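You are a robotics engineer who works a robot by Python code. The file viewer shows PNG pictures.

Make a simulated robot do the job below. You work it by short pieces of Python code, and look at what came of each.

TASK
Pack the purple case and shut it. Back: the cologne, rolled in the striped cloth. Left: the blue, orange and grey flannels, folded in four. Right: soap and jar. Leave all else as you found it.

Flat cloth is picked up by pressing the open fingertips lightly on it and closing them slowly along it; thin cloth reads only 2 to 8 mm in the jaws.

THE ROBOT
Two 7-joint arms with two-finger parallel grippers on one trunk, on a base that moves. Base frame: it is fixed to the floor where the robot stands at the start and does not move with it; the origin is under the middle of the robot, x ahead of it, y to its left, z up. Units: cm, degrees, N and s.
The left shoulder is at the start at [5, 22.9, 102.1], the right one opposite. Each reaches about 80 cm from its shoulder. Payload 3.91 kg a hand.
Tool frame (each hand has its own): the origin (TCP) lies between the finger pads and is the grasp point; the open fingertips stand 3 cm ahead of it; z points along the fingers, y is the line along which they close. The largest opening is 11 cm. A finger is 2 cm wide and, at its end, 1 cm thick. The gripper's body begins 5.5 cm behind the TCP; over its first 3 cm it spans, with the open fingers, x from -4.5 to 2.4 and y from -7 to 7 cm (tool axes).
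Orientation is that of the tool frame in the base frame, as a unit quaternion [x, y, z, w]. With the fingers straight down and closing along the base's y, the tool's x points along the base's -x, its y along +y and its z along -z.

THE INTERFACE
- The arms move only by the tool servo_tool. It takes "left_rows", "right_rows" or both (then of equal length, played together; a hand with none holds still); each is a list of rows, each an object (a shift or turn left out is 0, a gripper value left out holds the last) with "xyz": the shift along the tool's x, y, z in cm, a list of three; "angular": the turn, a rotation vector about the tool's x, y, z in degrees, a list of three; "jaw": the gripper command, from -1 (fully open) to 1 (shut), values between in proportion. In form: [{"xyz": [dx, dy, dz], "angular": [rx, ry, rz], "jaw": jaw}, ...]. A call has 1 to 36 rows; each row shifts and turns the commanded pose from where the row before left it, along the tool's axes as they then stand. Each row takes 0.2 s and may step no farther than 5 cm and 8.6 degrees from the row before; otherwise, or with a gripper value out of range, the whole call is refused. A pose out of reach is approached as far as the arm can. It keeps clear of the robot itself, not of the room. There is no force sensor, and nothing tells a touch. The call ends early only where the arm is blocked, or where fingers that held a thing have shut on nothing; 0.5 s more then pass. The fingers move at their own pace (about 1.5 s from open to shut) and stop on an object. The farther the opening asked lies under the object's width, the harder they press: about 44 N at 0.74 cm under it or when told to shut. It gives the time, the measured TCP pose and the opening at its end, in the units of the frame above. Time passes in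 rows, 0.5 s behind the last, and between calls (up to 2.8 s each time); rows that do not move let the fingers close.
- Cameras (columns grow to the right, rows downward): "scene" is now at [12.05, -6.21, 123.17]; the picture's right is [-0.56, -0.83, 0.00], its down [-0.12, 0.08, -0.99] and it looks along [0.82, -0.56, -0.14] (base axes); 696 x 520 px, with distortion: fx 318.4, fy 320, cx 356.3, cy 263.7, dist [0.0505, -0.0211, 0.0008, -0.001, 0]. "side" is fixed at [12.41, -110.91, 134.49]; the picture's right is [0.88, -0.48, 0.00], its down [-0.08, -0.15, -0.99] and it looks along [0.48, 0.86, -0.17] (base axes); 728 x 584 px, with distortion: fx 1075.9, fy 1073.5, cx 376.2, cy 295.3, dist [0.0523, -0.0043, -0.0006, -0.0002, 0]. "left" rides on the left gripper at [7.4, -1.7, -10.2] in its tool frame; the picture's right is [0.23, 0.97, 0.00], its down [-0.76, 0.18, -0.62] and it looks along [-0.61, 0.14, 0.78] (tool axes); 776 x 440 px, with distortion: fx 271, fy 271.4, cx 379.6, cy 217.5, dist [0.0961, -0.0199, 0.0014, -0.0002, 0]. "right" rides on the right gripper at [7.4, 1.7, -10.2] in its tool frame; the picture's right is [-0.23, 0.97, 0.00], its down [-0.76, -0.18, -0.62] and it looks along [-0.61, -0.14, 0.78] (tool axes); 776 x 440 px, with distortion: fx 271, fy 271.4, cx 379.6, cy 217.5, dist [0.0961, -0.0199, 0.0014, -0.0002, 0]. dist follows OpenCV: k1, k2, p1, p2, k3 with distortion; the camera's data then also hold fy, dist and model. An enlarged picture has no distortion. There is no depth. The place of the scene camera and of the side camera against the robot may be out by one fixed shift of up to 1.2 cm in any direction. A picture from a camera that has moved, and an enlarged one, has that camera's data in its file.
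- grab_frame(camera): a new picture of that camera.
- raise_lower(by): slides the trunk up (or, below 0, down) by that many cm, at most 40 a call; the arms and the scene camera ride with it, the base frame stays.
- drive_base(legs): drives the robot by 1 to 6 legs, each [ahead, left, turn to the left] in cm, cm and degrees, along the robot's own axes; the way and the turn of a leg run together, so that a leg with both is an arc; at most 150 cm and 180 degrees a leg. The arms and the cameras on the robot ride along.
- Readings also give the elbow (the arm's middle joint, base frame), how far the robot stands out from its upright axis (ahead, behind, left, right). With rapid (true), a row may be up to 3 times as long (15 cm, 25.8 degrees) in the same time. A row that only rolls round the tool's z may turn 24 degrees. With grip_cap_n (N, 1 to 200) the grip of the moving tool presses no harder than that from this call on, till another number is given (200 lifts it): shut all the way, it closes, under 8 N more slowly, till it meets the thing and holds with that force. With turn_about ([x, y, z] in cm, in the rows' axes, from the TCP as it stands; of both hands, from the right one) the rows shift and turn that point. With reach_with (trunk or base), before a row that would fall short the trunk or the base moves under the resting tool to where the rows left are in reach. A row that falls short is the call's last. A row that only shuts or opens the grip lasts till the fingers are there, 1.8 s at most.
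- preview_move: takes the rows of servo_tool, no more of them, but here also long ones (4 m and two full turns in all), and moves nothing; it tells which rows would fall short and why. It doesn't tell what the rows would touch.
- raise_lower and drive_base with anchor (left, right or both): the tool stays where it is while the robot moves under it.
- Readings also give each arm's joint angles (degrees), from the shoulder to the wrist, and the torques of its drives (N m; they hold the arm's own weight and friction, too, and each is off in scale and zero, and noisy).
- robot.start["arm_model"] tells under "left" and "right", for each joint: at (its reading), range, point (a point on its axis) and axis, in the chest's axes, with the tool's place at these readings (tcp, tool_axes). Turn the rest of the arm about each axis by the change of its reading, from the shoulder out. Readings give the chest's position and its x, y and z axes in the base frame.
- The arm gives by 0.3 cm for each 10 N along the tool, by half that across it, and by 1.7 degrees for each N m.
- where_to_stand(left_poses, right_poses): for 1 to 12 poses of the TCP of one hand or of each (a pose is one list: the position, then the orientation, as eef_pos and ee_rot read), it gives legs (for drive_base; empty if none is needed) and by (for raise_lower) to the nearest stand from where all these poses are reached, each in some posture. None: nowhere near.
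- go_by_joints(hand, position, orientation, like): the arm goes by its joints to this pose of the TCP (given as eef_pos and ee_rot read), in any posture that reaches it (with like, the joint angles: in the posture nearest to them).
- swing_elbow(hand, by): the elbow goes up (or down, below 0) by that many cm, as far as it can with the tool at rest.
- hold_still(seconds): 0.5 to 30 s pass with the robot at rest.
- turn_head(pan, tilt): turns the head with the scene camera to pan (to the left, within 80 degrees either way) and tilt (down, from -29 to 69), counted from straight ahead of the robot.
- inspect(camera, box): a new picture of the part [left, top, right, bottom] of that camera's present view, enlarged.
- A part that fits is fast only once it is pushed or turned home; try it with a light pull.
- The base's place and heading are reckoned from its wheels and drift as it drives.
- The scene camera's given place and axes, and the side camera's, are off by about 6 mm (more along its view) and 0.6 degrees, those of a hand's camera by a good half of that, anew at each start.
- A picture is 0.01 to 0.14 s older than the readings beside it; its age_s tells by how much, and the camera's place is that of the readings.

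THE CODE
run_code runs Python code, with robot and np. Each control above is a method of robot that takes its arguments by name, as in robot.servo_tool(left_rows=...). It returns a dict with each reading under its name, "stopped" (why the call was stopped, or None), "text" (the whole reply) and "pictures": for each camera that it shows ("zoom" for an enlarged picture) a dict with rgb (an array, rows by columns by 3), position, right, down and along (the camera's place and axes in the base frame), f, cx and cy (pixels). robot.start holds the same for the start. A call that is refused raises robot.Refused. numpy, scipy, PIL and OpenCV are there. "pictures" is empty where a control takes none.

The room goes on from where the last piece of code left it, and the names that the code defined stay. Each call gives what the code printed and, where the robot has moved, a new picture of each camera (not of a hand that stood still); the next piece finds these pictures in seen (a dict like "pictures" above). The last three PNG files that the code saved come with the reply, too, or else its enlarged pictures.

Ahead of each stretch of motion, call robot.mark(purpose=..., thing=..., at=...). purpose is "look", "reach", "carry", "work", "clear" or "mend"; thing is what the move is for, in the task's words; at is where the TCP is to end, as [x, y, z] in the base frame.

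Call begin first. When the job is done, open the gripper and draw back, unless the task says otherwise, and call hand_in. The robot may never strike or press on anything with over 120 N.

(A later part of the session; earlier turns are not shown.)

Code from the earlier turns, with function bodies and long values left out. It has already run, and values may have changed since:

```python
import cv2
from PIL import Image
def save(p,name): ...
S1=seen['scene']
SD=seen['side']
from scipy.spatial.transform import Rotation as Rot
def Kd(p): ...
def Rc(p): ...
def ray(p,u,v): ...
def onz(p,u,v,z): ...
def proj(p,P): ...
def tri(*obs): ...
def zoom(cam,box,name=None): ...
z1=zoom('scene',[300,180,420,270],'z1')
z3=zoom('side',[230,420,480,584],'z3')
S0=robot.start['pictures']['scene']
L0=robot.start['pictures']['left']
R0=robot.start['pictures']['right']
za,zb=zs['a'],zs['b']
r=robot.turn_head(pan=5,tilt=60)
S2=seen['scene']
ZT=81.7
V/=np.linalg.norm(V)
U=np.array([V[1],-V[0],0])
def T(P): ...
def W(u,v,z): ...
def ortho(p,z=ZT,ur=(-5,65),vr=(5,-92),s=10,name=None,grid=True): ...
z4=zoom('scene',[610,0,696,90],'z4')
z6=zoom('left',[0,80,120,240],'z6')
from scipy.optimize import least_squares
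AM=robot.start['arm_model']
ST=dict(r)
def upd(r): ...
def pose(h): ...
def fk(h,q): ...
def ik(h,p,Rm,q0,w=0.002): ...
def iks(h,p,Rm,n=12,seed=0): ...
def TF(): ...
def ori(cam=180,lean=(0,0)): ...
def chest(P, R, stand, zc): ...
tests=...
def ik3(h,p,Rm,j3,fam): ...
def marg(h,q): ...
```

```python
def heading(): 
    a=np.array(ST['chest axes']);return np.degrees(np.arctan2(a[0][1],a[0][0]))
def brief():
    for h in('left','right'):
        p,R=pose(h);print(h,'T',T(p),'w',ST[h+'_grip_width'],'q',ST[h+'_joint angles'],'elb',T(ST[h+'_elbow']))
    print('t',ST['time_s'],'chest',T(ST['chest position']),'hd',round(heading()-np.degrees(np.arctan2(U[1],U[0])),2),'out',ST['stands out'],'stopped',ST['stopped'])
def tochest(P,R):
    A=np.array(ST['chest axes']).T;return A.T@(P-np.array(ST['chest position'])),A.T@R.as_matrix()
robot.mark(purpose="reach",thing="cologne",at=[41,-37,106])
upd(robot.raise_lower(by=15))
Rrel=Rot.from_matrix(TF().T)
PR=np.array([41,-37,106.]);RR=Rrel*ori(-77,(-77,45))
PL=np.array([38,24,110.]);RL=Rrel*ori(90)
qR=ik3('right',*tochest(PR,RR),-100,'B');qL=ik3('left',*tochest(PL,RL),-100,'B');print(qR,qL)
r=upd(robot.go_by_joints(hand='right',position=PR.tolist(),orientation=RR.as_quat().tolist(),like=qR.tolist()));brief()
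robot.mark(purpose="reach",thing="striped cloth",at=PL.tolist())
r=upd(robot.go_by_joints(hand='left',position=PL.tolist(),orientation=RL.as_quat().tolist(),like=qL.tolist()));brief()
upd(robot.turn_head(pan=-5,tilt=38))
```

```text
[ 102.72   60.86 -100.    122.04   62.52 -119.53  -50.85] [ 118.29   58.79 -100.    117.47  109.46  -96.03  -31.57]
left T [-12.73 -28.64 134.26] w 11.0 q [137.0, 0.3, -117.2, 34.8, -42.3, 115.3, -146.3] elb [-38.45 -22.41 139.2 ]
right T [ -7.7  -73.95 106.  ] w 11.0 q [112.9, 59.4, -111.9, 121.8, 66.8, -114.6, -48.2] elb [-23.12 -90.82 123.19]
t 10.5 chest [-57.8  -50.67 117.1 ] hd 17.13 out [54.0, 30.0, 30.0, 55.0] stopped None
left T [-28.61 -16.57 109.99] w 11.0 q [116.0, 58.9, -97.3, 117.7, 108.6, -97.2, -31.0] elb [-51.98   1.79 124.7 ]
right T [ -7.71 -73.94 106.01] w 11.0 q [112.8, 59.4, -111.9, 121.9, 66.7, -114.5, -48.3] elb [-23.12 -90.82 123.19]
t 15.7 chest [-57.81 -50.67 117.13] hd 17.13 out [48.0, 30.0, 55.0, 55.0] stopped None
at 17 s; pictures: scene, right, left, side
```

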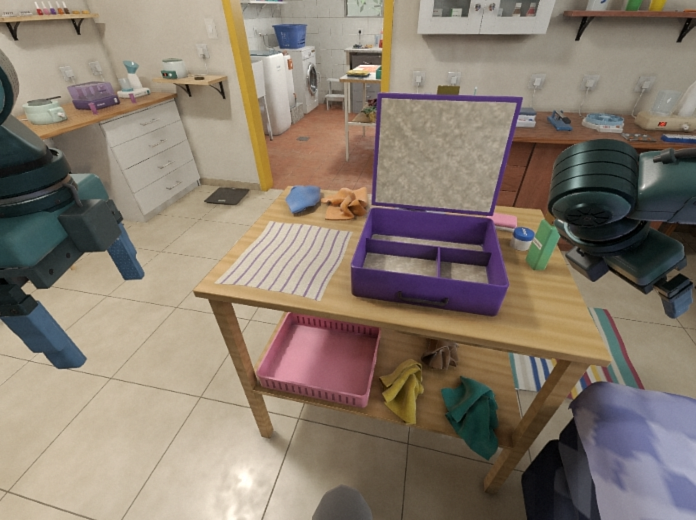

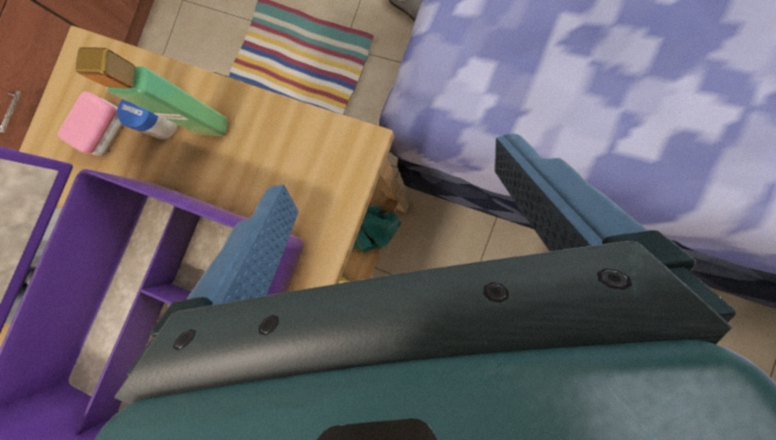

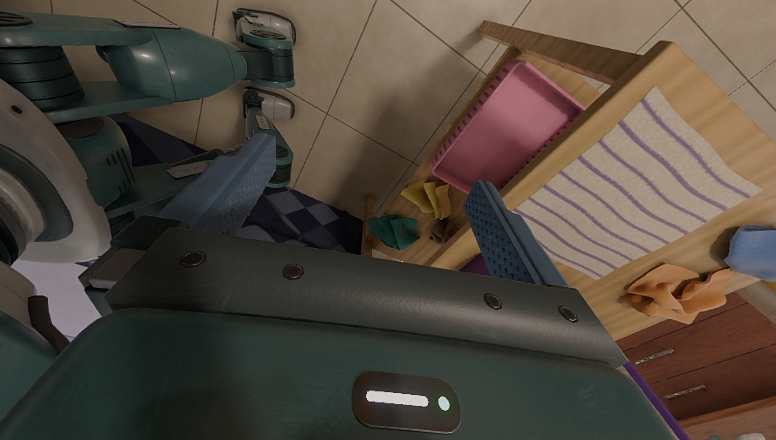

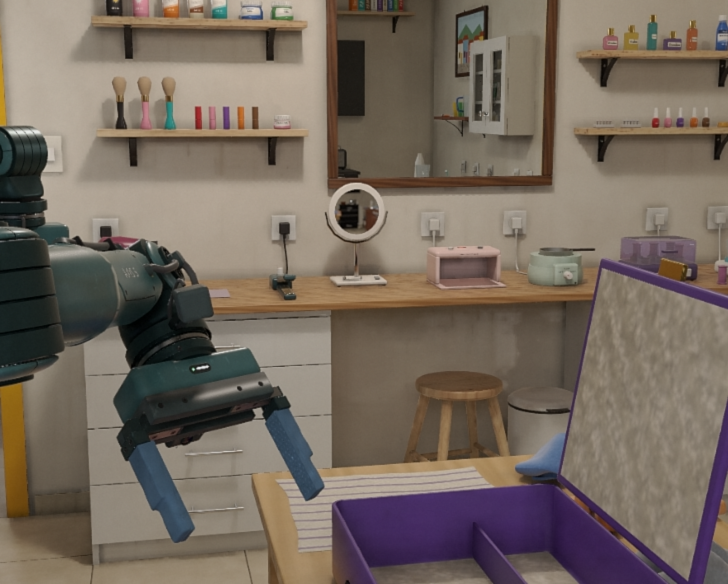

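```python
S3=seen['scene'];L3=seen['left'];R3=seen['right']
for n,(u,v) in dict(toeL=(296,30),toeR=(294,106)).items(): print(n,onz(L3,u,v,3))
for n,(u,v) in dict(kneeL=(295,68),kneeR=(292,165)).items(): print(n,[onz(L3,u,v,z) for z in (35,45,55)])
print('waist',[onz(L3,110,240,z) for z in (80,90,100)])
print('nose',[onz(S3,343,487,z) for z in (110,115,120,125)],S3['position'])
y1=zoom('scene',[340,190,520,325],'y1')
y2=zoom('right',[40,20,260,170],'y2')
y3=zoom('left',[610,200,776,340],'y3')
```

```text
toeL [10.54 15.08  3.  ]
toeR [ 10.2  -10.34   3.  ]
kneeL [array([17.43, 11.02, 35.  ]), array([19.64, 13.38, 45.  ]), array([21.85, 15.74, 55.  ])]
kneeR [array([ 17.09, -18.79,  35.  ]), array([ 19.34, -12.93,  45.  ]), array([21.59, -7.06, 55.  ])]
waist [array([ -4.62, -16.21,  80.  ]), array([ 5.56, -4.42, 90.  ]), array([ 15.74,   7.38, 100.  ])]
nose [array([ 20.1 ,  -0.67, 110.  ]), array([ 18.51,  -0.71, 115.  ]), array([ 16.92,  -0.75, 120.  ]), array([ 15.33,  -0.79, 125.  ])] [ 12.92  -0.85 132.58]
at 17 s; pictures: y1.png, y2.png, y3.png
```

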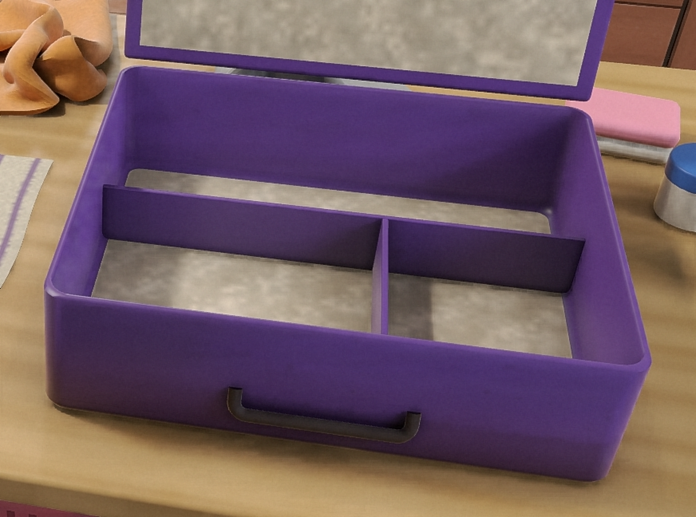

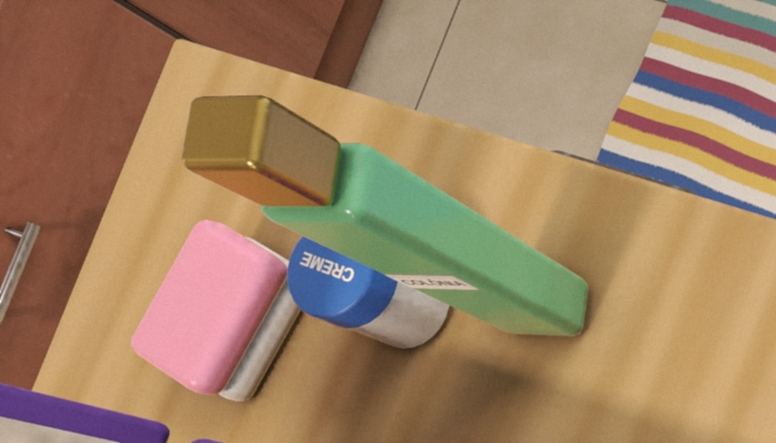

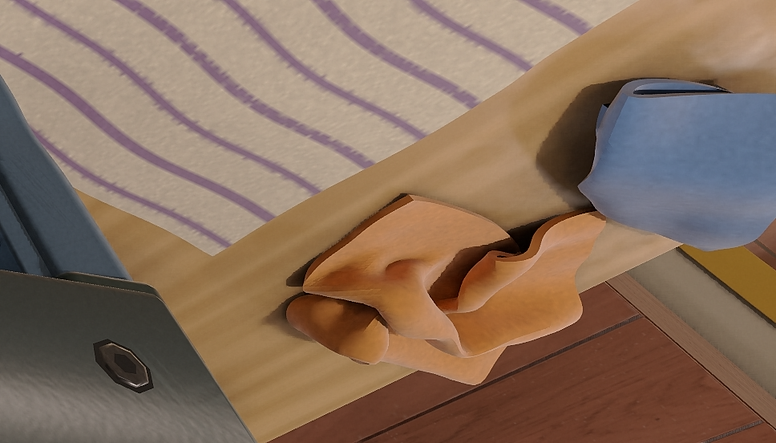

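```python
def tt(*o):
    X,e=tri(*o);return T(X),e
print('div left top',tt((y1,104,185),(z1,80,346)))
print('div T top',tt((y1,385,218),(z1,537,357),(z6,509,69) if False else (R3,141,291)))
print('div right top',tt((y1,585,239),(zb,208,357),(z6,251,176),(z4,208,232)))
print('div right bottom',tt((y1,570,292),(z6,317,147),(zb,192,427)))
print('BR floor',tt((y1,549,212),(z6,322,261)))
print('cap corner',tt((y2,256,165),(zb,448,158)))
print('shoulder corner',tt((y2,350,212),(zb,440,215)))
print('bottle base',[T(onz(y2,u,v,ZT)) for u,v in [(505,333),(583,334),(589,283)]])
print('jar top',tt((y2,328,266),(zb,328,274),(z6,82,256),(z4,535,112)))
print('soap',tt((y2,281,266),(zb,289,260),(y1,677,134)), tt((y2,208,222),(zb,284,234),(y1,676,103)))
print('soap ol',[T(onz(y2,u,v,85.5)) for u,v in [(205,216),(286,262),(208,392),(129,345)]])
```

```text
div left top (array([ 25.08, -35.04,  85.22]), array([0., 0.]))
div T top (array([ 22.56, -54.22,  86.18]), array([0.71, 0.29, 0.99]))
div right top (array([ 23.08, -66.15,  86.11]), array([0.66, 0.36, 0.99, 0.06]))
div right bottom (array([ 23.  , -65.95,  81.81]), array([0.87, 1.19, 0.32]))
BR floor (array([ 31.95, -65.39,  81.94]), array([0.9, 0.9]))
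cap corner (array([ 24.05, -77.48,  96.67]), array([0.64, 0.64]))
shoulder corner (array([ 23.34, -77.48,  93.97]), array([0.63, 0.63]))
bottle base [array([ 27.19, -76.84,  81.7 ]), array([ 22.88, -78.1 ,  81.7 ]), array([ 23.65, -80.66,  81.7 ])]
jar top (array([ 35.06, -76.02,  85.46]), array([0.93, 0.74, 0.86, 0.46]))
soap (array([ 39.74, -75.3 ,  84.82]), array([1.44, 0.55, 0.91])) (array([ 46.05, -76.42,  84.17]), array([1.24, 0.46, 0.78]))
soap ol [array([ 42.23, -77.02,  85.5 ]), array([ 36.46, -76.19,  85.5 ]), array([ 37.85, -68.89,  85.5 ]), array([ 43.56, -69.62,  85.5 ])]
at 17 s; pictures: none, as the robot has not moved
```

```python
def leg_to(u,v,hd):
    c=np.array(ST['chest position']);h=heading()
    d=(W(u,v,0)-c)[:2];th=(np.degrees(np.arctan2(U[1],U[0]))+hd-h+180)%360-180
    a=-np.radians(h+th/2);d=np.array([[np.cos(a),-np.sin(a)],[np.sin(a),np.cos(a)]])@d/np.sinc(th/360)
    return [float(d[0]),float(d[1]),float(th)]
lg=leg_to(-26.5,-21,0);print(lg)
robot.mark(purpose="reach",thing="cologne",at=W(14.5,-58,106).tolist())
r=upd(robot.drive_base(legs=[lg]));brief();print(r['text'])
```

```text
[35.50087102916841, 24.764946828479427, -17.133593709958745]
left T [ 11.53   2.93 109.98] w 11.0 q [116.0, 58.8, -97.3, 117.6, 108.6, -97.1, -31.0] elb [ -5.37  27.36 124.7 ]
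right T [ 14.48 -58.02 105.99] w 11.0 q [112.8, 59.4, -111.9, 121.9, 66.7, -114.5, -48.3] elb [ -5.28 -69.63 123.18]
t 19.9 chest [-26.49 -20.97 117.14] hd -0.07 out [48.0, 30.0, 55.0, 55.0] stopped None
time_s: 19.9
left_eef_pos: [82.03, 30.78, 109.98]
left_ee_rot: [0.805, 0.593, 0.002, 0.0]
left_grip_width: 11.0
left_joint angles: [116.0, 58.8, -97.3, 117.6, 108.6, -97.1, -31.0]
left_joint torques: [10.09, -2.05, 4.82, -2.3, -0.02, -0.01, 0.06]
left_elbow: [73.08, 59.11, 124.7]
right_eef_pos: [66.89, -28.33, 105.99]
right_ee_rot: [-0.629, 0.678, -0.258, -0.28]
right_grip_width: 11.0
right_joint angles: [112.8, 59.4, -111.9, 121.9, 66.7, -114.5, -48.3]
right_joint torques: [9.97, -2.23, 5.77, -0.58, -0.47, -0.54, -0.04]
right_elbow: [44.59, -33.6, 123.18]
trunk travel left (down, up): [-39.1, 11.2]
robot x, y, heading: [38.51, 18.93, -17.3]
stands out: [48.0, 30.0, 55.0, 55.0]
chest position: [38.66, 19.14, 117.14]
chest axes: [[0.9553, -0.2957, -0.0002], [0.2957, 0.9553, 0.0], [0.0002, 0.0, 1.0]]
head pan, tilt: [-4.9, 38.1]
at 20 s; pictures: scene, right, left, side
```

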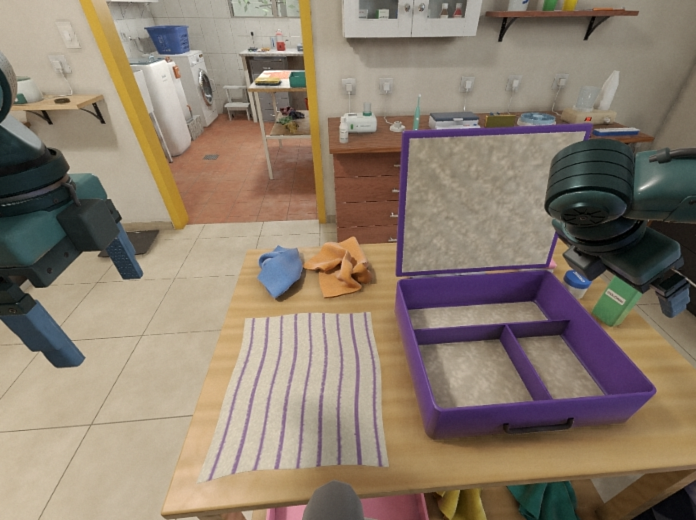

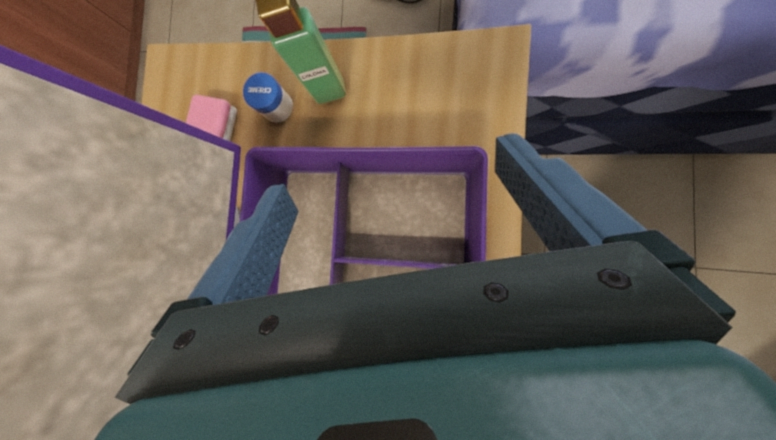

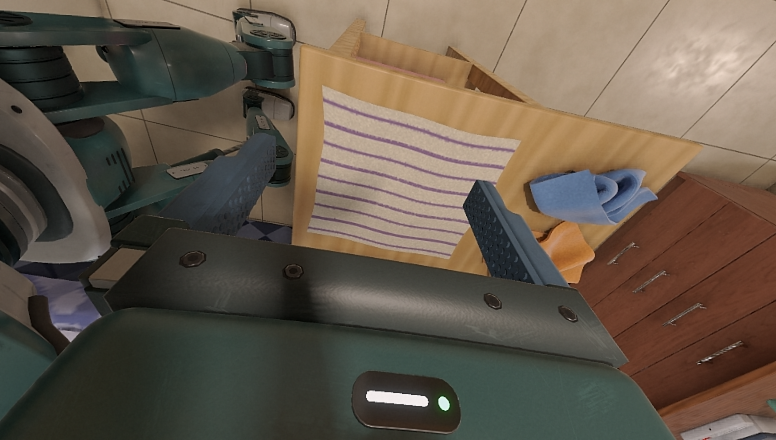

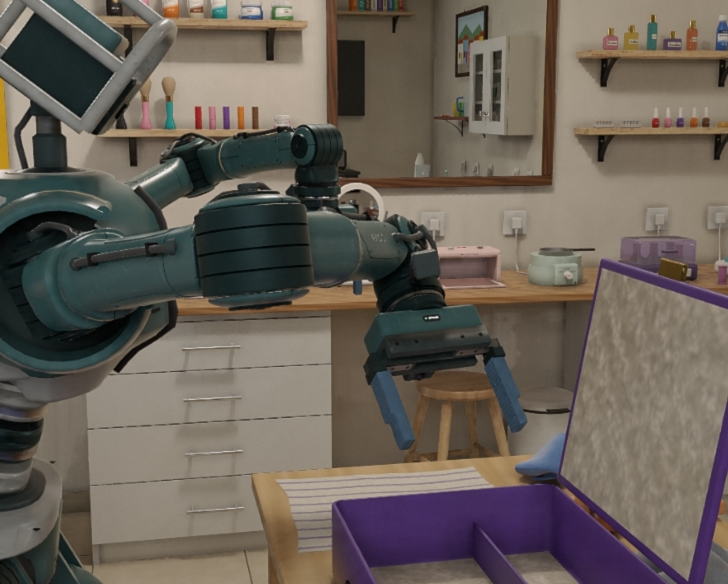

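```python
S4=seen['scene'];L4=seen['left'];R4=seen['right']
print('FL',tt((S4,163,512),(L4,301,44)),'BL',tt((S4,247,251),(L4,703,145)))
print('FR',T(onz(R4,531,24,ZT)),'BR',T(onz(R4,147,44,ZT)))
for n,a,b in [('cFL',(199,482),(323,85)),('cFR',(389,467),(307,232)),('cBL',(246,319),(521,140)),('cBR',(371,311),(449,259))]: print(n,tt((S4,*a),(L4,*b)),T(onz(S4,*a,ZT)),T(onz(L4,*b,ZT)))
print('divT',tt((S4,504,325),(R4,335,259)),'divR',tt((S4,570,320),(R4,339,164)))
x1=zoom('right',[180,0,370,145],'x1')
x2=zoom('scene',[235,225,390,315],'x2')
x3=zoom('left',[510,145,690,290],'x3')
```

```text
FL (array([ 2.13,  2.93, 79.87]), array([0.69, 0.69])) BL (array([61.4 ,  2.5 , 79.48]), array([0.53, 0.53]))
FR [  0.19 -85.44  81.7 ] BR [ 56.94 -85.55  81.7 ]
cFL (array([ 5.11, -0.88, 80.03]), array([0.67, 0.67])) [ 5.05 -1.92 81.7 ] [ 4.8  -0.02 81.7 ]
cFR (array([  4.43, -27.95,  80.05]), array([0.61, 0.61])) [  4.41 -28.07  81.7 ] [  4.22 -25.91  81.7 ]
cBL (array([35.14, -1.93, 80.01]), array([0.62, 0.62])) [34.34 -2.66 81.7 ] [33.43 -1.11 81.7 ]
cBR (array([ 34.7 , -29.13,  80.14]), array([0.77, 0.77])) [ 34.25 -29.19  81.7 ] [ 32.93 -26.9   81.7 ]
divT (array([ 23.68, -53.55,  85.91]), array([0.97, 0.97])) divR (array([ 23.25, -65.22,  87.29]), array([0.62, 0.62]))
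at 20 s; pictures: x1.png, x2.png, x3.png
```

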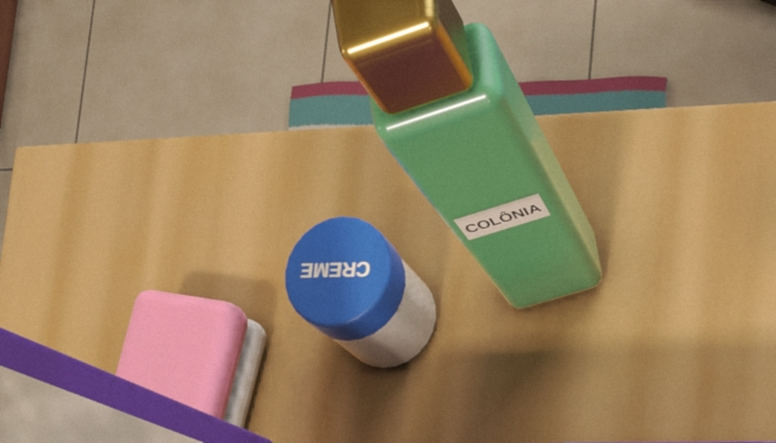

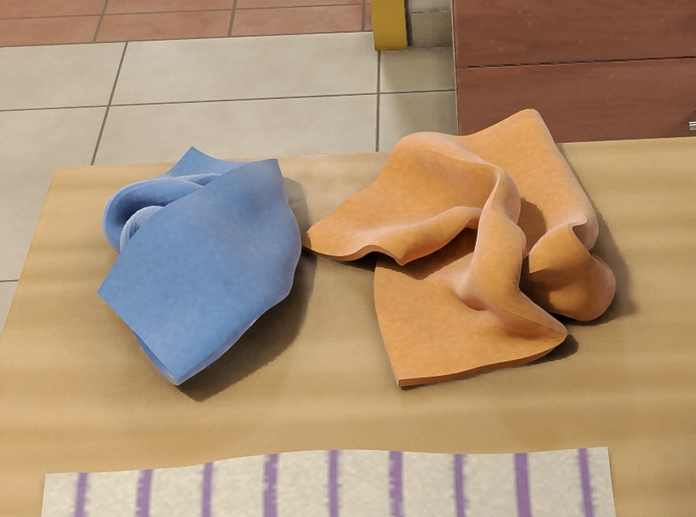

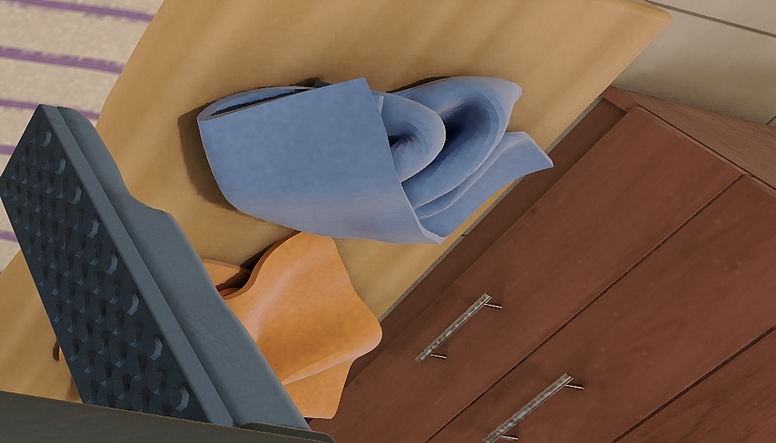

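```python
PIC={}
def reg(name,p,cam,stand): PIC[name]=(p,cam,stand)
for n,p,c,s in [('S0',S0,'scene',0),('S1',S1,'scene',0),('S2',S2,'scene',0),('S3',S3,'scene',0),('L0',L0,'left',0),('R0',R0,'right',0),('L3',L3,'left',0),('R3',R3,'right',0),('z3',z3,'side',0),('SD',SD,'side',0),('za',za,'scene',0),('zb',zb,'scene',0),('y1',y1,'scene',0),('y2',y2,'right',0),('y3',y3,'left',0),('z4',z4,'scene',0),('z6',z6,'left',0),('z1',z1,'scene',0),('S4',S4,'scene',1),('L4',L4,'left',1),('R4',R4,'right',1),('x1',x1,'right',1),('x2',x2,'scene',1),('x3',x3,'left',1)]: reg(n,p,c,s)
OBS={
'cFL':{'S1':(128,302),'S2':(240,53),'S3':(215,283),'L0':(448,204),'R0':(688,201),'L3':(656,86),'z3':(131,244),'S4':(199,482),'L4':(323,85)},
'cFR':{'S1':(263,307),'S2':(368,86),'S3':(320,301),'L0':(342,146),'L3':(511,210),'z3':(199,457),'S4':(389,467),'L4':(307,232)},
'cBL':{'za':(20,289),'S3':(269,222),'L3':(764,191),'z3':(709,206),'x2':(46,474),'L4':(521,140)},
'cBR':{'za':(431,302),'S0':(154,408),'S2':(421,8),'y1':(52,160),'y3':(212,256),'x2':(608,447),'L4':(449,259)},
'tFL':{'S1':(99,313),'S2':(214,59),'S3':(194,291),'L3':(672,41),'z3':(64,228),'S4':(163,512),'L4':(301,44)},
'tFR':{'S1':(583,330),'S0':(461,456),'R0':(252,161),'S3':(612,362),'R3':(392,129),'R4':(531,24)},
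'tBR':{'zb':(378,217),'z4':(673,26),'y2':(176,39),'x1':(16,147),'z6':(30,393)},
'tBL':{'za':(120,154),'x2':(55,168),'x3':(672,14)},
'lab1':{'zb':(411,302),'z4':(661,228),'y2':(476,289),'x1':(550,214)},
'or1':{'za':(297,259),'x2':(398,380),'y3':(413,200)},
'bl1':{'za':(98,192),'x2':(97,294),'x3':(364,78)},
'divR':{'y1':(585,239),'zb':(208,357),'z6':(251,176),'z4':(208,232),'S4':(570,320),'R4':(339,164)},
}
def sheet(items,name,half=12,sc=5,cols=8):
    tiles=[]
    for lab,p,(u,v) in items:
        M=np.array([[sc,0,sc*(half-u)],[0,sc,sc*(half-v)]],float)
        t=cv2.warpAffine(np.ascontiguousarray(p['rgb']),M,(2*half*sc,2*half*sc),flags=cv2.INTER_CUBIC)
        c=half*sc
        for a,b in(((c-9,c),(c-3,c)),((c+3,c),(c+9,c)),((c,c-9),(c,c-3)),((c,c+3),(c,c+9))): cv2.line(t,a,b,(255,0,0),1)
        cv2.putText(t,lab,(2,11),0,0.38,(0,0,255),1);tiles.append(t)
    while len(tiles)%cols: tiles.append(np.zeros_like(tiles[0]))
    Image.fromarray(np.vstack([np.hstack(tiles[i:i+cols]) for i in range(0,len(tiles),cols)])).save(name+'.png')
items=[(f'{k} {n}',PIC[n][0],uv) for k,d in OBS.items() for n,uv in d.items()]
sheet(items[:32],'s1');sheet(items[32:],'s2')
f1=zoom('left',[215,115,305,205],'f1')
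```

```text
at 20 s; pictures: s1.png, s2.png, f1.png
```

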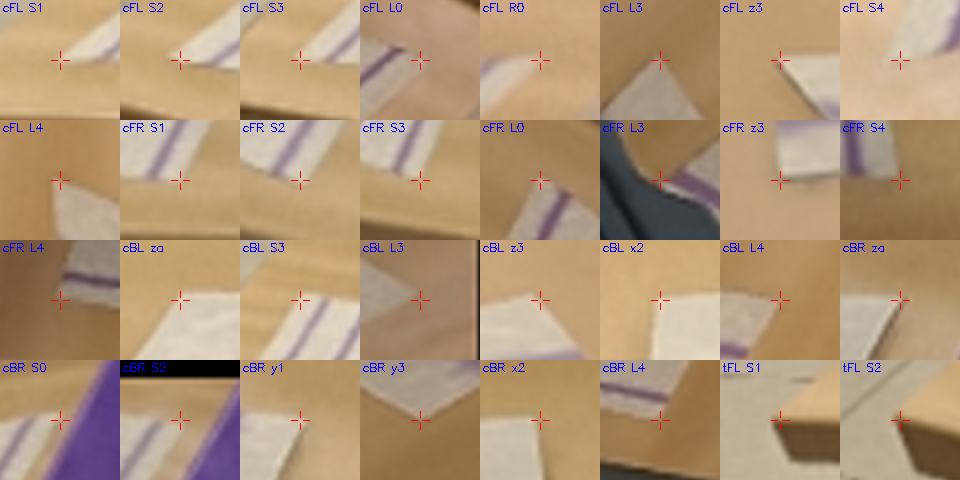

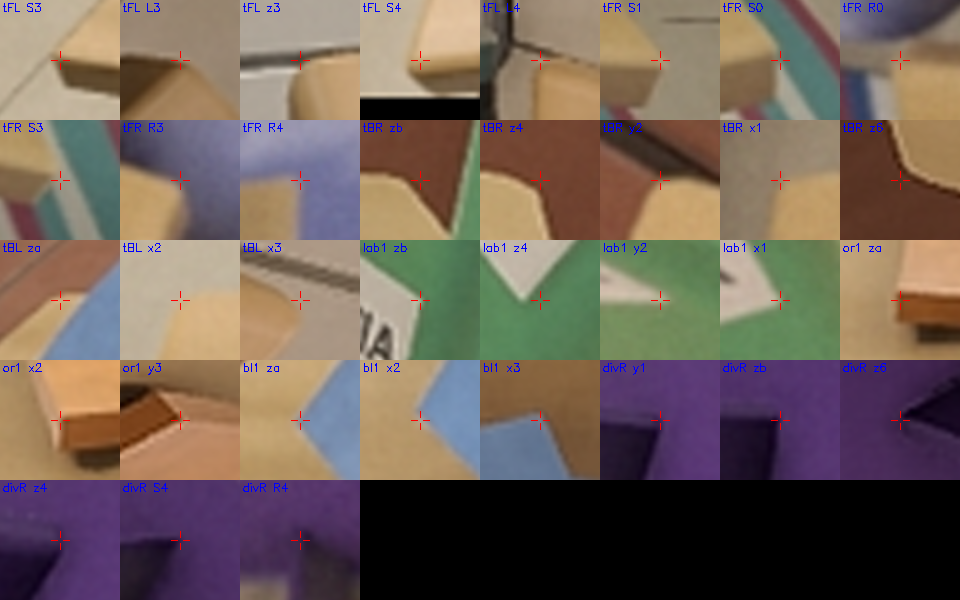

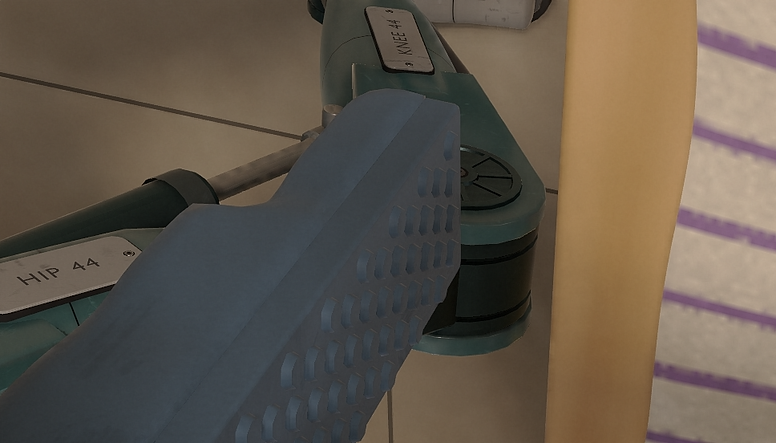

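```python
def corr(p,cam,x):
    # x: 3 shift (camera frame), 3 rot deg (camera frame)
    q=dict(p);R=Rc(p);q['position']=np.array(p['position'])+R@x[:3]
    R2=R@Rot.from_rotvec(np.radians(x[3:6])).as_matrix();q['right'],q['down'],q['along']=R2.T;return q
def drift(p,d,c):
    R=Rot.from_euler('z',d[2],degrees=True).as_matrix();q=dict(p)
    q['position']=R@(p['position']-c)+c+np.array([d[0],d[1],0])
    for k in('right','down','along'): q[k]=R@p[k]
    return q
CST={1:np.array([38.66,19.14,0])}
CAMS=['scene','left','right','side']
def unpack(x):
    C={c:x[6*i:6*i+6] for i,c in enumerate(CAMS)};sh=x[24:27];ns=max(CST)
    D={s:x[27+3*(s-1):30+3*(s-1)] for s in range(1,ns+1)};return C,sh,D,x[27+3*ns:].reshape(-1,3)
def fixed(name,C,sh,D):
    p,cam,s=PIC[name];q=corr(p,cam,C[cam])
    if cam in('scene','side'): q['position']=q['position']+sh
    if s: q=drift(q,D[s],CST[s])
    return q
def BA(show=True):
    keys=list(OBS);X0=[tri(*[(PIC[n][0],*uv) for n,uv in OBS[k].items()])[0] for k in keys]
    x0=np.r_[np.zeros(27+3*max(CST)),np.ravel(X0)]
    def f(x,det=False):
        C,sh,D,X=unpack(x);Q={n:fixed(n,C,sh,D) for n in PIC};res=[];dd=[]
        for k,P in zip(keys,X):
            for n,uv in OBS[k].items():
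                q=Q[n];e=(proj(q,P)[0]-uv);dist=np.linalg.norm(P-q['position'])
                sg=np.hypot(0.8,q['f']/dist*(0.25 if PIC[n][1] in('left','right') else 0.12))
                res+=list(e/sg);dd.append((k,n,np.round(e*dist/q['f'],2)))
        for c in CAMS:
            s=0.45 if c in('scene','side') else 0.3;res+=list(C[c][:3]/s)+list(C[c][3:]/s)
        res+=list(sh/0.5)
        for d in D.values(): res+=list(d/1.5)
        zs=[P[2] for k,P in zip(keys,X) if k[0]=='c'];res+=list((np.array(zs)-np.mean(zs))/0.05)
        return dd if det else np.array(res)
    s=least_squares(f,x0,loss='soft_l1');C,sh,D,X=unpack(s.x)
    if show:
        print(C,sh,D)
        for k,P in zip(keys,X): print(k,T(P))
        print([d for d in f(s.x,True) if np.abs(d[2]).max()>0.4])
    return C,sh,D,dict(zip(keys,X))
C,sh,D,XP=BA()
p,R=pose('left')
print(proj(f1,[p+R.apply([x,-5.5,3]) for x in(1,-1)]), proj(L4,[p+R.apply([x,5.5,3]) for x in(1,-1)]))
```

```text
{'scene': array([ 0.09,  0.31,  0.  , -0.26, -0.1 ,  0.12]), 'left': array([ 0.07,  0.14, -0.36,  0.05, -0.11, -0.23]), 'right': array([-0.36,  0.03,  0.07, -0.04, -0.24, -0.07]), 'side': array([ 0.05,  0.08,  0.18, -0.45,  0.52, -0.06])} [-0.72  0.56 -0.02] {1: array([-0.37, -0.06,  0.11])}
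cFL [ 4.02 -0.88 79.75]
cFR [  3.47 -27.84  79.77]
cBL [34.28 -1.57 79.77]
cBR [ 33.66 -28.81  79.77]
tFL [ 0.98  2.93 79.34]
tFR [ -0.01 -86.54  79.87]
tBR [ 60.19 -87.23  79.47]
tBL [60.62  2.75 79.38]
lab1 [ 25.56 -77.7   86.1 ]
or1 [ 38.76 -18.67  80.31]
bl1 [44.55 -2.92 82.48]
divR [ 24.01 -66.64  84.68]
[('cFR', 'L3', array([-3.35,  2.61])), ('cBL', 'L3', array([ 0.19, -0.61])), ('tFL', 'L4', array([0.11, 0.43])), ('tFR', 'S1', array([0.43, 0.29])), ('tFR', 'R3', array([-0.06,  0.58])), ('tFR', 'R4', array([-0.03,  0.47])), ('lab1', 'zb', array([-0.08,  1.4 ]))]
[[458.71  91.22]
 [459.47 265.55]] [[481.97 177.9 ]
 [466.32 206.67]]
at 20 s; pictures: none, as the robot has not moved
```

```python
del OBS['cFR']['L3'];OBS['lab1']['zb']=(407,325);OBS['lab1']['z4']=(657,228)
C,sh,D,XP=BA()
def fx(p,cam):
    q=corr(p,cam,C[cam])
    if cam in('scene','side'): q['position']=q['position']+sh
    return q
def undrift(P,s=1): 
    R=Rot.from_euler('z',-D[s][2],degrees=True);return R.apply(P-CST[s]-np.array([D[s][0],D[s][1],0]))+CST[s]
a,b,c,d=[undrift(XP[k]) for k in('tFL','tFR','tBL','tBR')]
V=(a-b)+(c-d);V[2]=0;V/=np.linalg.norm(V);U=np.array([V[1],-V[0],0]);ZT=79.65;FL=a.copy();FL[2]=ZT
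print([T(k) for k in(a,b,c,d)]);brief()
s4,l4,r4,X1=fx(S4,'scene'),fx(L4,'left'),fx(R4,'right'),fx(x1,'right')
def old(n):
    q=fixed(n,C,sh,D);R=Rot.from_euler('z',-D[1][2],degrees=True);q['position']=undrift(q['position'])
    for k in('right','down','along'): q[k]=R.apply(q[k])
    return q
print('base',[T(onz(X1,u,v,ZT)) for u,v in [(514,309),(602,285)]],[T(onz(old('y2'),u,v,ZT)) for u,v in [(505,333),(583,334),(589,283)]],[T(onz(old('zb'),u,v,ZT)) for u,v in [(353,388),(393,424),(436,421)]])
print('shoulder',tt((X1,490,97),(old('y2'),350,212),(old('zb'),440,215)),tt((X1,381,130),(old('y2'),264,211),(old('zb'),393,193)))
print('cap',tt((X1,432,24),(old('y2'),256,165),(old('zb'),448,158)),tt((X1,345,54),(old('y2'),186,162),(old('zb'),412,145)))
print('case',tt((s4,428,412),(old('y1'),48,290),(old('z3'),302,309)),tt((s4,654,392),(r4,485,149),(old('y1'),650,362)),tt((s4,549,270),(r4,247,149),(old('y1'),588,108)),tt((s4,397,281),(old('y1'),123,68),(old('za'),508,173)))
print('lid',tt((s4,402,131),(old('S1'),313,87),(old('SD'),602,259)),tt((s4,590,124),(old('S1'),455,87)),tt((s4,396,276),(old('z1'),101,160),(old('y1'),126,58)),tt((s4,549,267),(r4,240,146),(old('y1'),592,100)))
print('div',tt((s4,504,325),(r4,335,259),(old('y1'),385,218)),'floor',tt((s4,500,339),(old('y1'),373,270)))
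ortho(s4,z=ZT,vr=(5,-95),name='o1');
```

```text
{'scene': array([ 0.08,  0.22, -0.01, -0.29, -0.14,  0.1 ]), 'left': array([ 0.07,  0.14, -0.37,  0.06, -0.09, -0.27]), 'right': array([-0.41,  0.07,  0.05, -0.03, -0.21, -0.08]), 'side': array([ 0.05,  0.09,  0.18, -0.42,  0.52, -0.07])} [-0.77  0.49 -0.02] {1: array([-0.37, -0.03,  0.12])}
cFL [ 4.01 -0.86 79.76]
cFR [  3.45 -27.9   79.78]
cBL [34.29 -1.52 79.77]
cBR [ 33.68 -28.79  79.78]
tFL [ 0.97  2.96 79.34]
tFR [  0.01 -86.59  79.87]
tBR [ 60.29 -87.22  79.43]
tBL [60.68  2.83 79.35]
lab1 [ 25.63 -77.62  86.04]
or1 [ 38.81 -18.64  80.29]
bl1 [44.58 -2.86 82.47]
divR [ 24.06 -66.65  84.67]
[('cBL', 'L3', array([ 0.17, -0.57])), ('tFL', 'L4', array([0.1 , 0.45])), ('tFR', 'S1', array([0.42, 0.33])), ('tFR', 'R3', array([-0.04,  0.5 ]))]
[array([ 0.  ,  0.  , 79.34]), array([ -0.28, -89.55,  79.87]), array([59.71,  0.32, 79.35]), array([ 59.99, -89.73,  79.43])]
left T [ 10.17  -0.02 109.98] w 11.0 q [116.0, 58.8, -97.3, 117.6, 108.6, -97.1, -31.0] elb [ -6.96  24.26 124.7 ]
right T [ 13.69 -60.93 105.99] w 11.0 q [112.8, 59.4, -111.9, 121.9, 66.7, -114.5, -48.3] elb [ -5.95 -72.73 123.18]
t 19.9 chest [-27.62 -24.28 117.14] hd 0.48 out [48.0, 30.0, 55.0, 55.0] stopped None
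base [array([ 29.31, -79.72,  79.65]), array([ 24.91, -80.87,  79.65])] [array([ 29.55, -79.46,  79.65]), array([ 24.99, -80.84,  79.65]), array([ 25.83, -83.55,  79.65])] [array([ 30.07, -79.93,  79.65]), array([ 25.68, -81.03,  79.65]), array([ 26.18, -83.62,  79.65])]
shoulder (array([ 25.09, -80.64,  92.45]), array([0.09, 0.11, 0.13])) (array([ 29.08, -79.57,  92.31]), array([0.06, 0.07, 0.11]))
cap (array([ 25.68, -80.64,  95.39]), array([0.04, 0.12, 0.09])) (array([ 28.68, -79.89,  95.24]), array([0.08, 0.05, 0.13]))
case (array([  6.22, -37.  ,  88.27]), array([0.59, 0.62, 0.14])) (array([  6.38, -69.65,  88.96]), array([0.39, 0.18, 0.33])) (array([ 33.78, -69.48,  88.72]), array([0.07, 0.13, 0.13])) (array([ 33.15, -36.96,  88.46]), array([0.04, 0.1 , 0.13]))
lid (array([ 38.82, -36.72, 116.41]), array([0.17, 0.18, 0.14])) (array([ 40.21, -69.72, 116.22]), array([0.1, 0.1])) (array([ 34.26, -36.86,  88.76]), array([0.09, 0.1 , 0.14])) (array([ 34.48, -69.74,  88.99]), array([0.04, 0.14, 0.14]))
div (array([ 23.24, -56.54,  84.54]), array([0.29, 0.26, 0.18])) floor (array([ 23.24, -56.57,  80.36]), array([0.08, 0.08]))
at 20 s; pictures: o1.png
```

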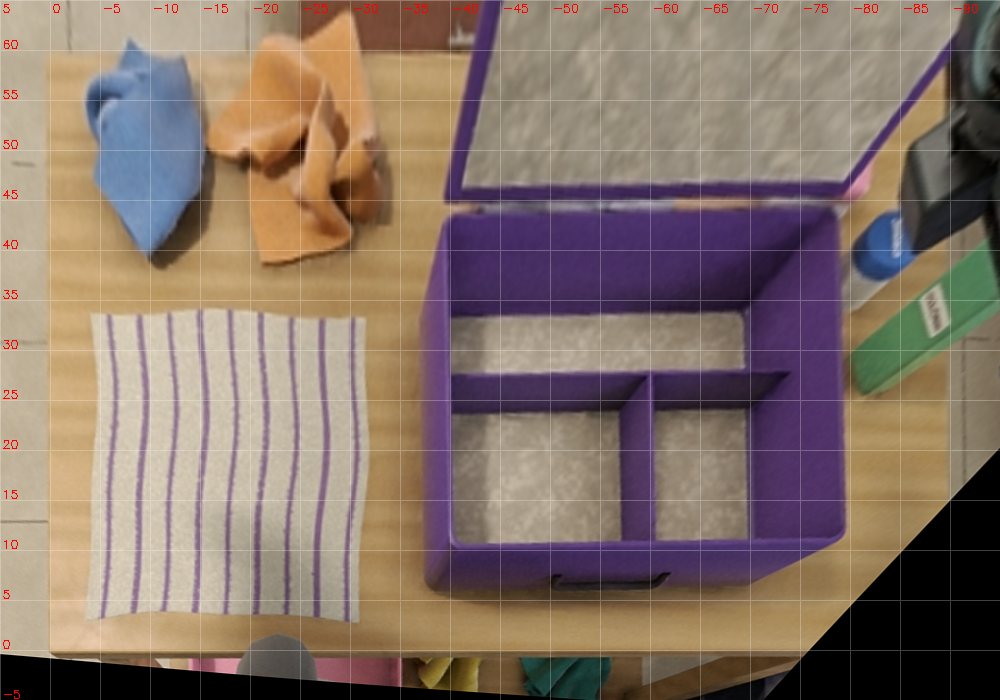

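```python
def jw(w): return float(np.clip(1-2*w/11,-1,1))
def mkrows(L=None,R=None,step=4.0,ang=8.0,start=None):
    # keyframe: (P, Rot or None, width or None[, rows])
    hs={h:k for h,k in(('left',L),('right',R)) if k}
    cur={h:(start[h] if start and h in start else pose(h)) for h in hs};out={h:[] for h in hs}
    wc={h:WCMD.get(h,11) for h in hs}
    for i in range(max(len(k) for k in hs.values())):
        n=1;tg={}
        for h,ks in hs.items():
            k=ks[i] if i<len(ks) else (None,None,None)
            P=cur[h][0] if k[0] is None else np.array(k[0],float);Rr=cur[h][1] if k[1] is None else k[1]
            rv=(cur[h][1].inv()*Rr).as_rotvec(degrees=True)
            n=max(n,int(np.ceil(np.linalg.norm(P-cur[h][0])/step-1e-6)),int(np.ceil(np.linalg.norm(rv)/ang-1e-6)),k[3] if len(k)>3 else 1)
            tg[h]=(P,Rr,k[2],rv)
        for h in hs:
            P,Rr,w,rv=tg[h];p0,R0_=cur[h]
            for j in range(n):
                Rj=R0_*Rot.from_rotvec(rv*j/n,degrees=True)
                row={'xyz':[round(float(x),4) for x in Rj.inv().apply((P-p0)/n)],'angular':[round(float(x),4) for x in rv/n]}
                if w is not None: row['jaw']=jw(wc[h]+(w-wc[h])*(j+1)/n)
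                out[h].append(row)
            if w is not None: wc[h]=w
            cur[h]=(P,Rr)
    return out,cur,wc
WCMD={'left':11,'right':11};CMD={}
def prev(L=None,R=None,**kw):
    out,cur,wc=mkrows(L,R,**kw);n=len(next(iter(out.values())))
    if n>36:
        kw2=dict(kw);kw2.update(step=12,ang=25);out,_,_=mkrows([k[:3] for k in L] if L else None,[k[:3] for k in R] if R else None,**kw2)
    r=robot.preview_move(**{h+'_rows':v for h,v in out.items()});print('preview',n,'rows:',r['text'][:900])
def move(L=None,R=None,step=4.0,ang=8.0,start=None,quiet=False,**kw):
    out,cur,wc=mkrows(L,R,step,ang,start);n=len(next(iter(out.values())))
    for i in range(0,n,36):
        r=upd(robot.servo_tool(**{h+'_rows':v[i:i+36] for h,v in out.items()},**kw))
        if r['stopped']: print('STOPPED',r['stopped']);break
    WCMD.update(wc);CMD.update(cur)
    for h in out:
        p,Rr=pose(h)
        if not quiet: print(h,n,'rows T',T(p),'err',TF().T@(p-cur[h][0]),round((Rr.inv()*cur[h][1]).magnitude()*57.3,1),'w',ST[h+'_grip_width'],'q',ST[h+'_joint angles'])
    return r
def bez(ps,n):
    ps=np.array(ps,float);out=[]
    for t in np.linspace(0,1,n+1)[1:]:
        q=ps.copy()
        while len(q)>1:q=q[:-1]*(1-t)+q[1:]*t
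        out.append(q[0])
    return out
def slerp(a,b,t): return a*Rot.from_rotvec((a.inv()*b).as_rotvec()*t)
def curve(h,ctrl,R1,n,w=None,R0_=None,p0=None,tr=(0,1)):
    p,Rr=pose(h);R0_=Rr if R0_ is None else R0_;p=p if p0 is None else p0
    return [(P,slerp(R0_,R1,np.clip(((i+1)/n-tr[0])/(tr[1]-tr[0]),0,1)),w) for i,P in enumerate(bez([p]+ctrl,n))]
Rg=ori(-75,(-75,55));Pg=W(27.1,-79.9,90.2);zg=Rg.apply([0,0,1])
robot.mark(purpose="reach",thing="cologne",at=Pg.tolist())
k=curve('right',[Pg-14*zg,Pg-6.5*zg],Rg,7,w=8.5)
prev(R=k+[(Pg,Rg,None)])
r=move(R=k)
```

```text
preview 10 rows: every row is in reach
right 8 rows T [ 25.78 -74.72  93.92] err [ 0.06  0.03 -0.01] 0.4 w 8.5 q [97.0, 53.9, -123.3, 85.4, 44.1, -85.1, -60.3]
at 22 s; pictures: scene, right, side
```

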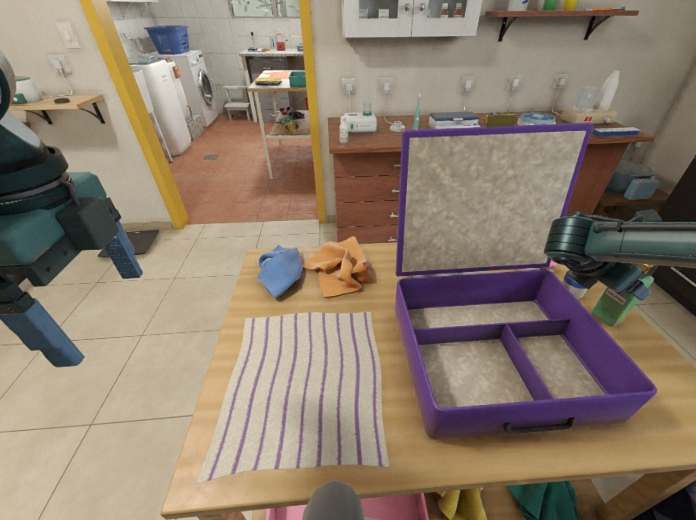

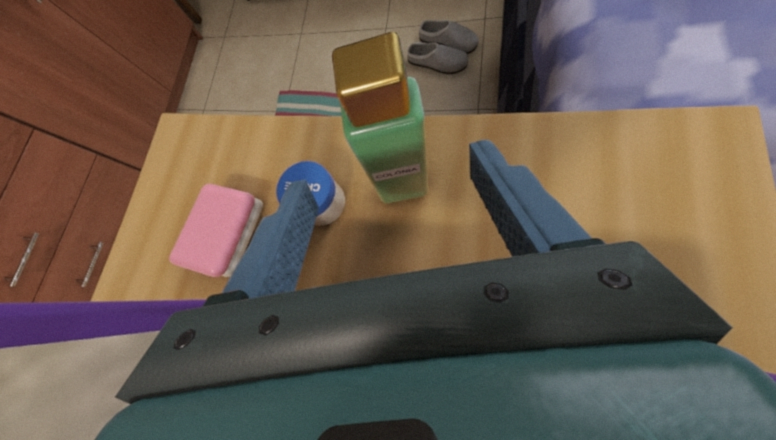

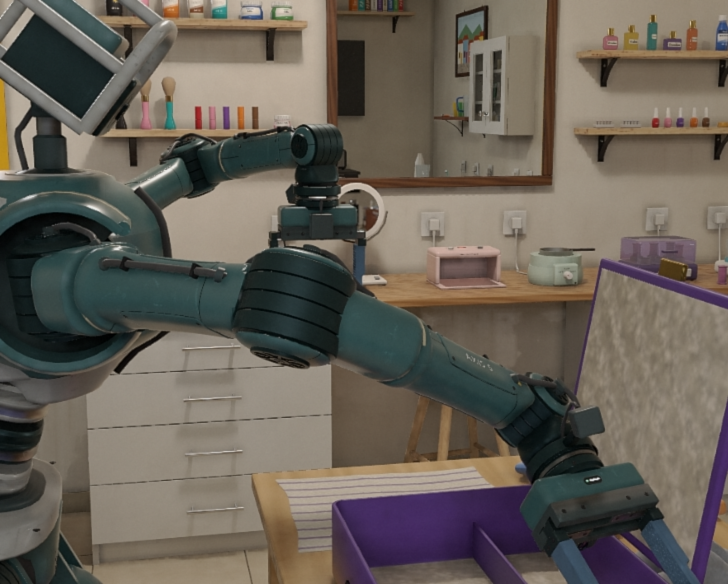

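```python
R5=seen['right'];r5=fx(R5,'right')
print([T(onz(r5,u,v,ZT)) for u,v in [(385,204),(426,196)]])
print(tt((r5,352,131),(X1,381,130)),tt((r5,416,120),(X1,490,97)))
x5=zoom('right',[150,140,370,290],'x5');X5=fx(x5,'right')
sheet([('a',R5,(385,204)),('b',R5,(426,196)),('c',R5,(352,131)),('d',R5,(416,120))],'s1',cols=4)
```

```text
[array([ 28.83, -79.4 ,  79.65]), array([ 24.77, -80.54,  79.65])]
(array([ 28.22, -78.76,  93.61]), array([0.11, 0.11])) (array([ 24.99, -80.26,  92.67]), array([0.07, 0.07]))
at 22 s; pictures: x5.png, s1.png
```

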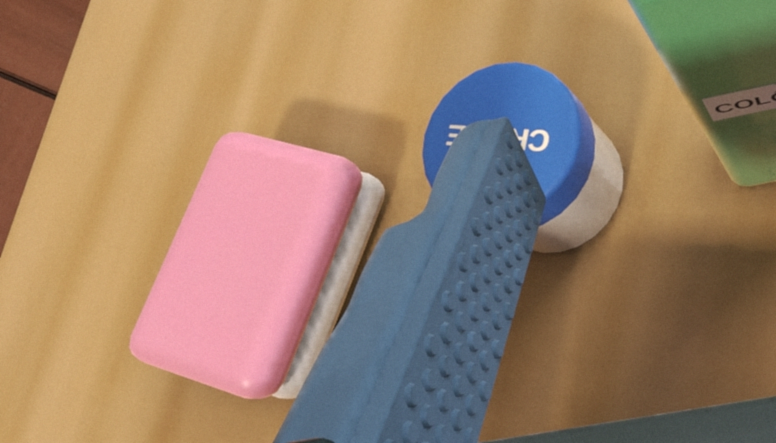

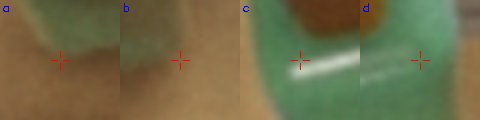

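```python
Pg=W(26.85,-79.7,90.2)
robot.mark(purpose="reach",thing="cologne",at=Pg.tolist())
r=move(R=[(Pg-2*zg,Rg,7.8,2),(Pg,Rg,7.0,2),(None,None,0,1)],grip_cap_n=30)
```

```text
right 5 rows T [ 26.87 -79.7   90.21] err [0.02 0.   0.01] 0.2 w 4.99 q [91.0, 53.5, -123.4, 74.4, 42.5, -75.0, -62.2]
at 24 s; pictures: scene, right, side
```

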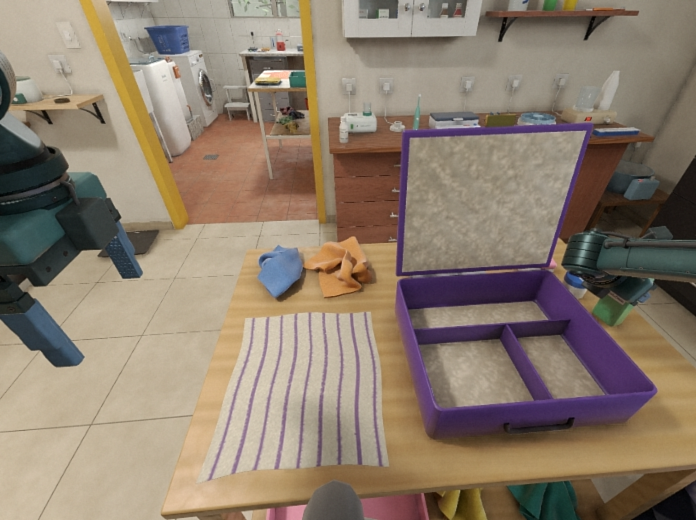

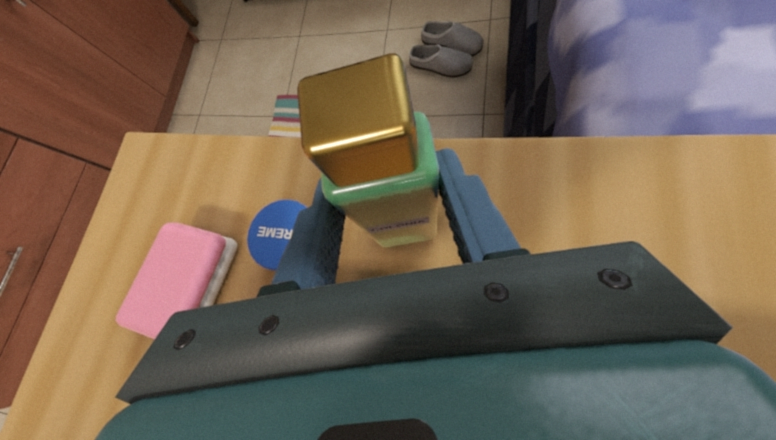

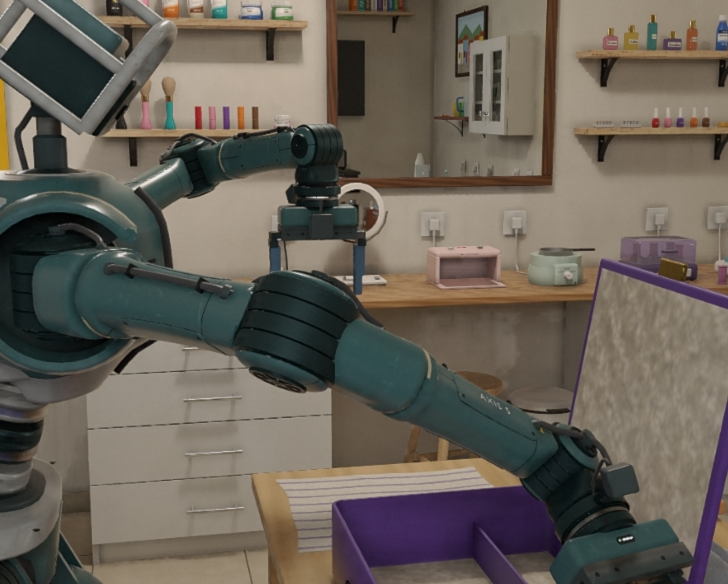

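```python
Rl=ori(-90,(90,35));Pl=W(21.2,-20.35,83.2)
# bottle corners in the tool frame
aa=TF()@np.array([np.cos(np.radians(15)),np.sin(np.radians(15)),0]);bb=np.cross([0,0,1],aa)
p,Rr=pose('right');cb=p-1.85*bb
BOT=np.array([Rr.inv().apply(np.r_[(cb+i*2.5*aa+j*1.5*bb)[:2],z]-p) for i in(-1,1) for j in(-1,1) for z in(ZT,95.4)])
k=curve('right',[W(26.5,-79.7,108),W(19,-76,110),W(20,-24,106),Pl+[0,0,3]],Rl,22,tr=(0.15,0.88))
for P,Rr,_ in k:
    c=np.array([T(P+x) for x in Rr.apply(BOT)]);print(T(P),'low',c[np.argmin(c[:,2])],'umax',c[:,0].max().round(1))
prev(R=k)
robot.mark(purpose="carry",thing="cologne",at=Pl.tolist())
r=move(R=k,step=4.9,ang=8.5)
```

```text
[ 26.72 -79.64  93.25] low [ 25.17 -83.52  82.69] umax 30.0
[ 26.42 -79.39  95.92] low [ 24.88 -83.27  85.36] umax 29.7
[ 26.02 -78.88  98.24] low [ 24.47 -82.77  87.68] umax 29.3
[ 25.53 -78.05 100.23] low [ 23.86 -81.19  89.45] umax 28.8
[ 24.99 -76.84 101.9 ] low [ 23.14 -78.89  90.88] umax 28.3
[ 24.42 -75.21 103.26] low [ 22.4  -76.17  92.12] umax 27.8
[ 23.84 -73.15 104.32] low [ 21.67 -73.    93.17] umax 27.2
[ 23.26 -70.66 105.1 ] low [ 20.96 -69.39  94.05] umax 26.6
[ 22.71 -67.73 105.6 ] low [ 20.3  -65.36  94.76] umax 26.0
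[ 22.21 -64.39 105.82] low [ 19.69 -60.95  95.29] umax 25.5
[ 21.75 -60.68 105.78] low [ 19.15 -56.21  95.67] umax 25.0
[ 21.36 -56.65 105.46] low [ 18.7  -51.18  95.87] umax 24.5
[ 21.04 -52.36 104.87] low [ 18.33 -45.96  95.89] umax 24.1
[ 20.79 -47.9  104.01] low [ 18.06 -40.62  95.73] umax 23.8
[ 20.62 -43.36 102.86] low [ 17.88 -35.28  95.37] umax 23.6
[ 20.52 -38.85 101.44] low [ 17.8  -30.04  94.8 ] umax 23.4
[ 20.5  -34.49  99.71] low [ 17.81 -25.05  94.  ] umax 23.2
[ 20.54 -30.43  97.68] low [ 17.91 -20.44  92.95] umax 23.2
[ 20.64 -26.8   95.33] low [ 18.1  -16.38  91.62] umax 23.2
[ 20.8  -23.79  92.64] low [ 23.29 -28.98  89.28] umax 23.3
[ 20.99 -21.58  89.61] low [ 23.48 -26.76  86.24] umax 23.5
[ 21.2  -20.35  86.2 ] low [ 23.7  -25.53  82.84] umax 23.7
preview 31 rows: every row is in reach
right 22 rows T [ 21.4  -20.4   86.24] err [ 0.2  -0.05  0.04] 0.4 w 4.97 q [76.4, 21.1, -98.0, 81.3, 100.0, -45.5, -37.8]
at 29 s; pictures: scene, right, side
```

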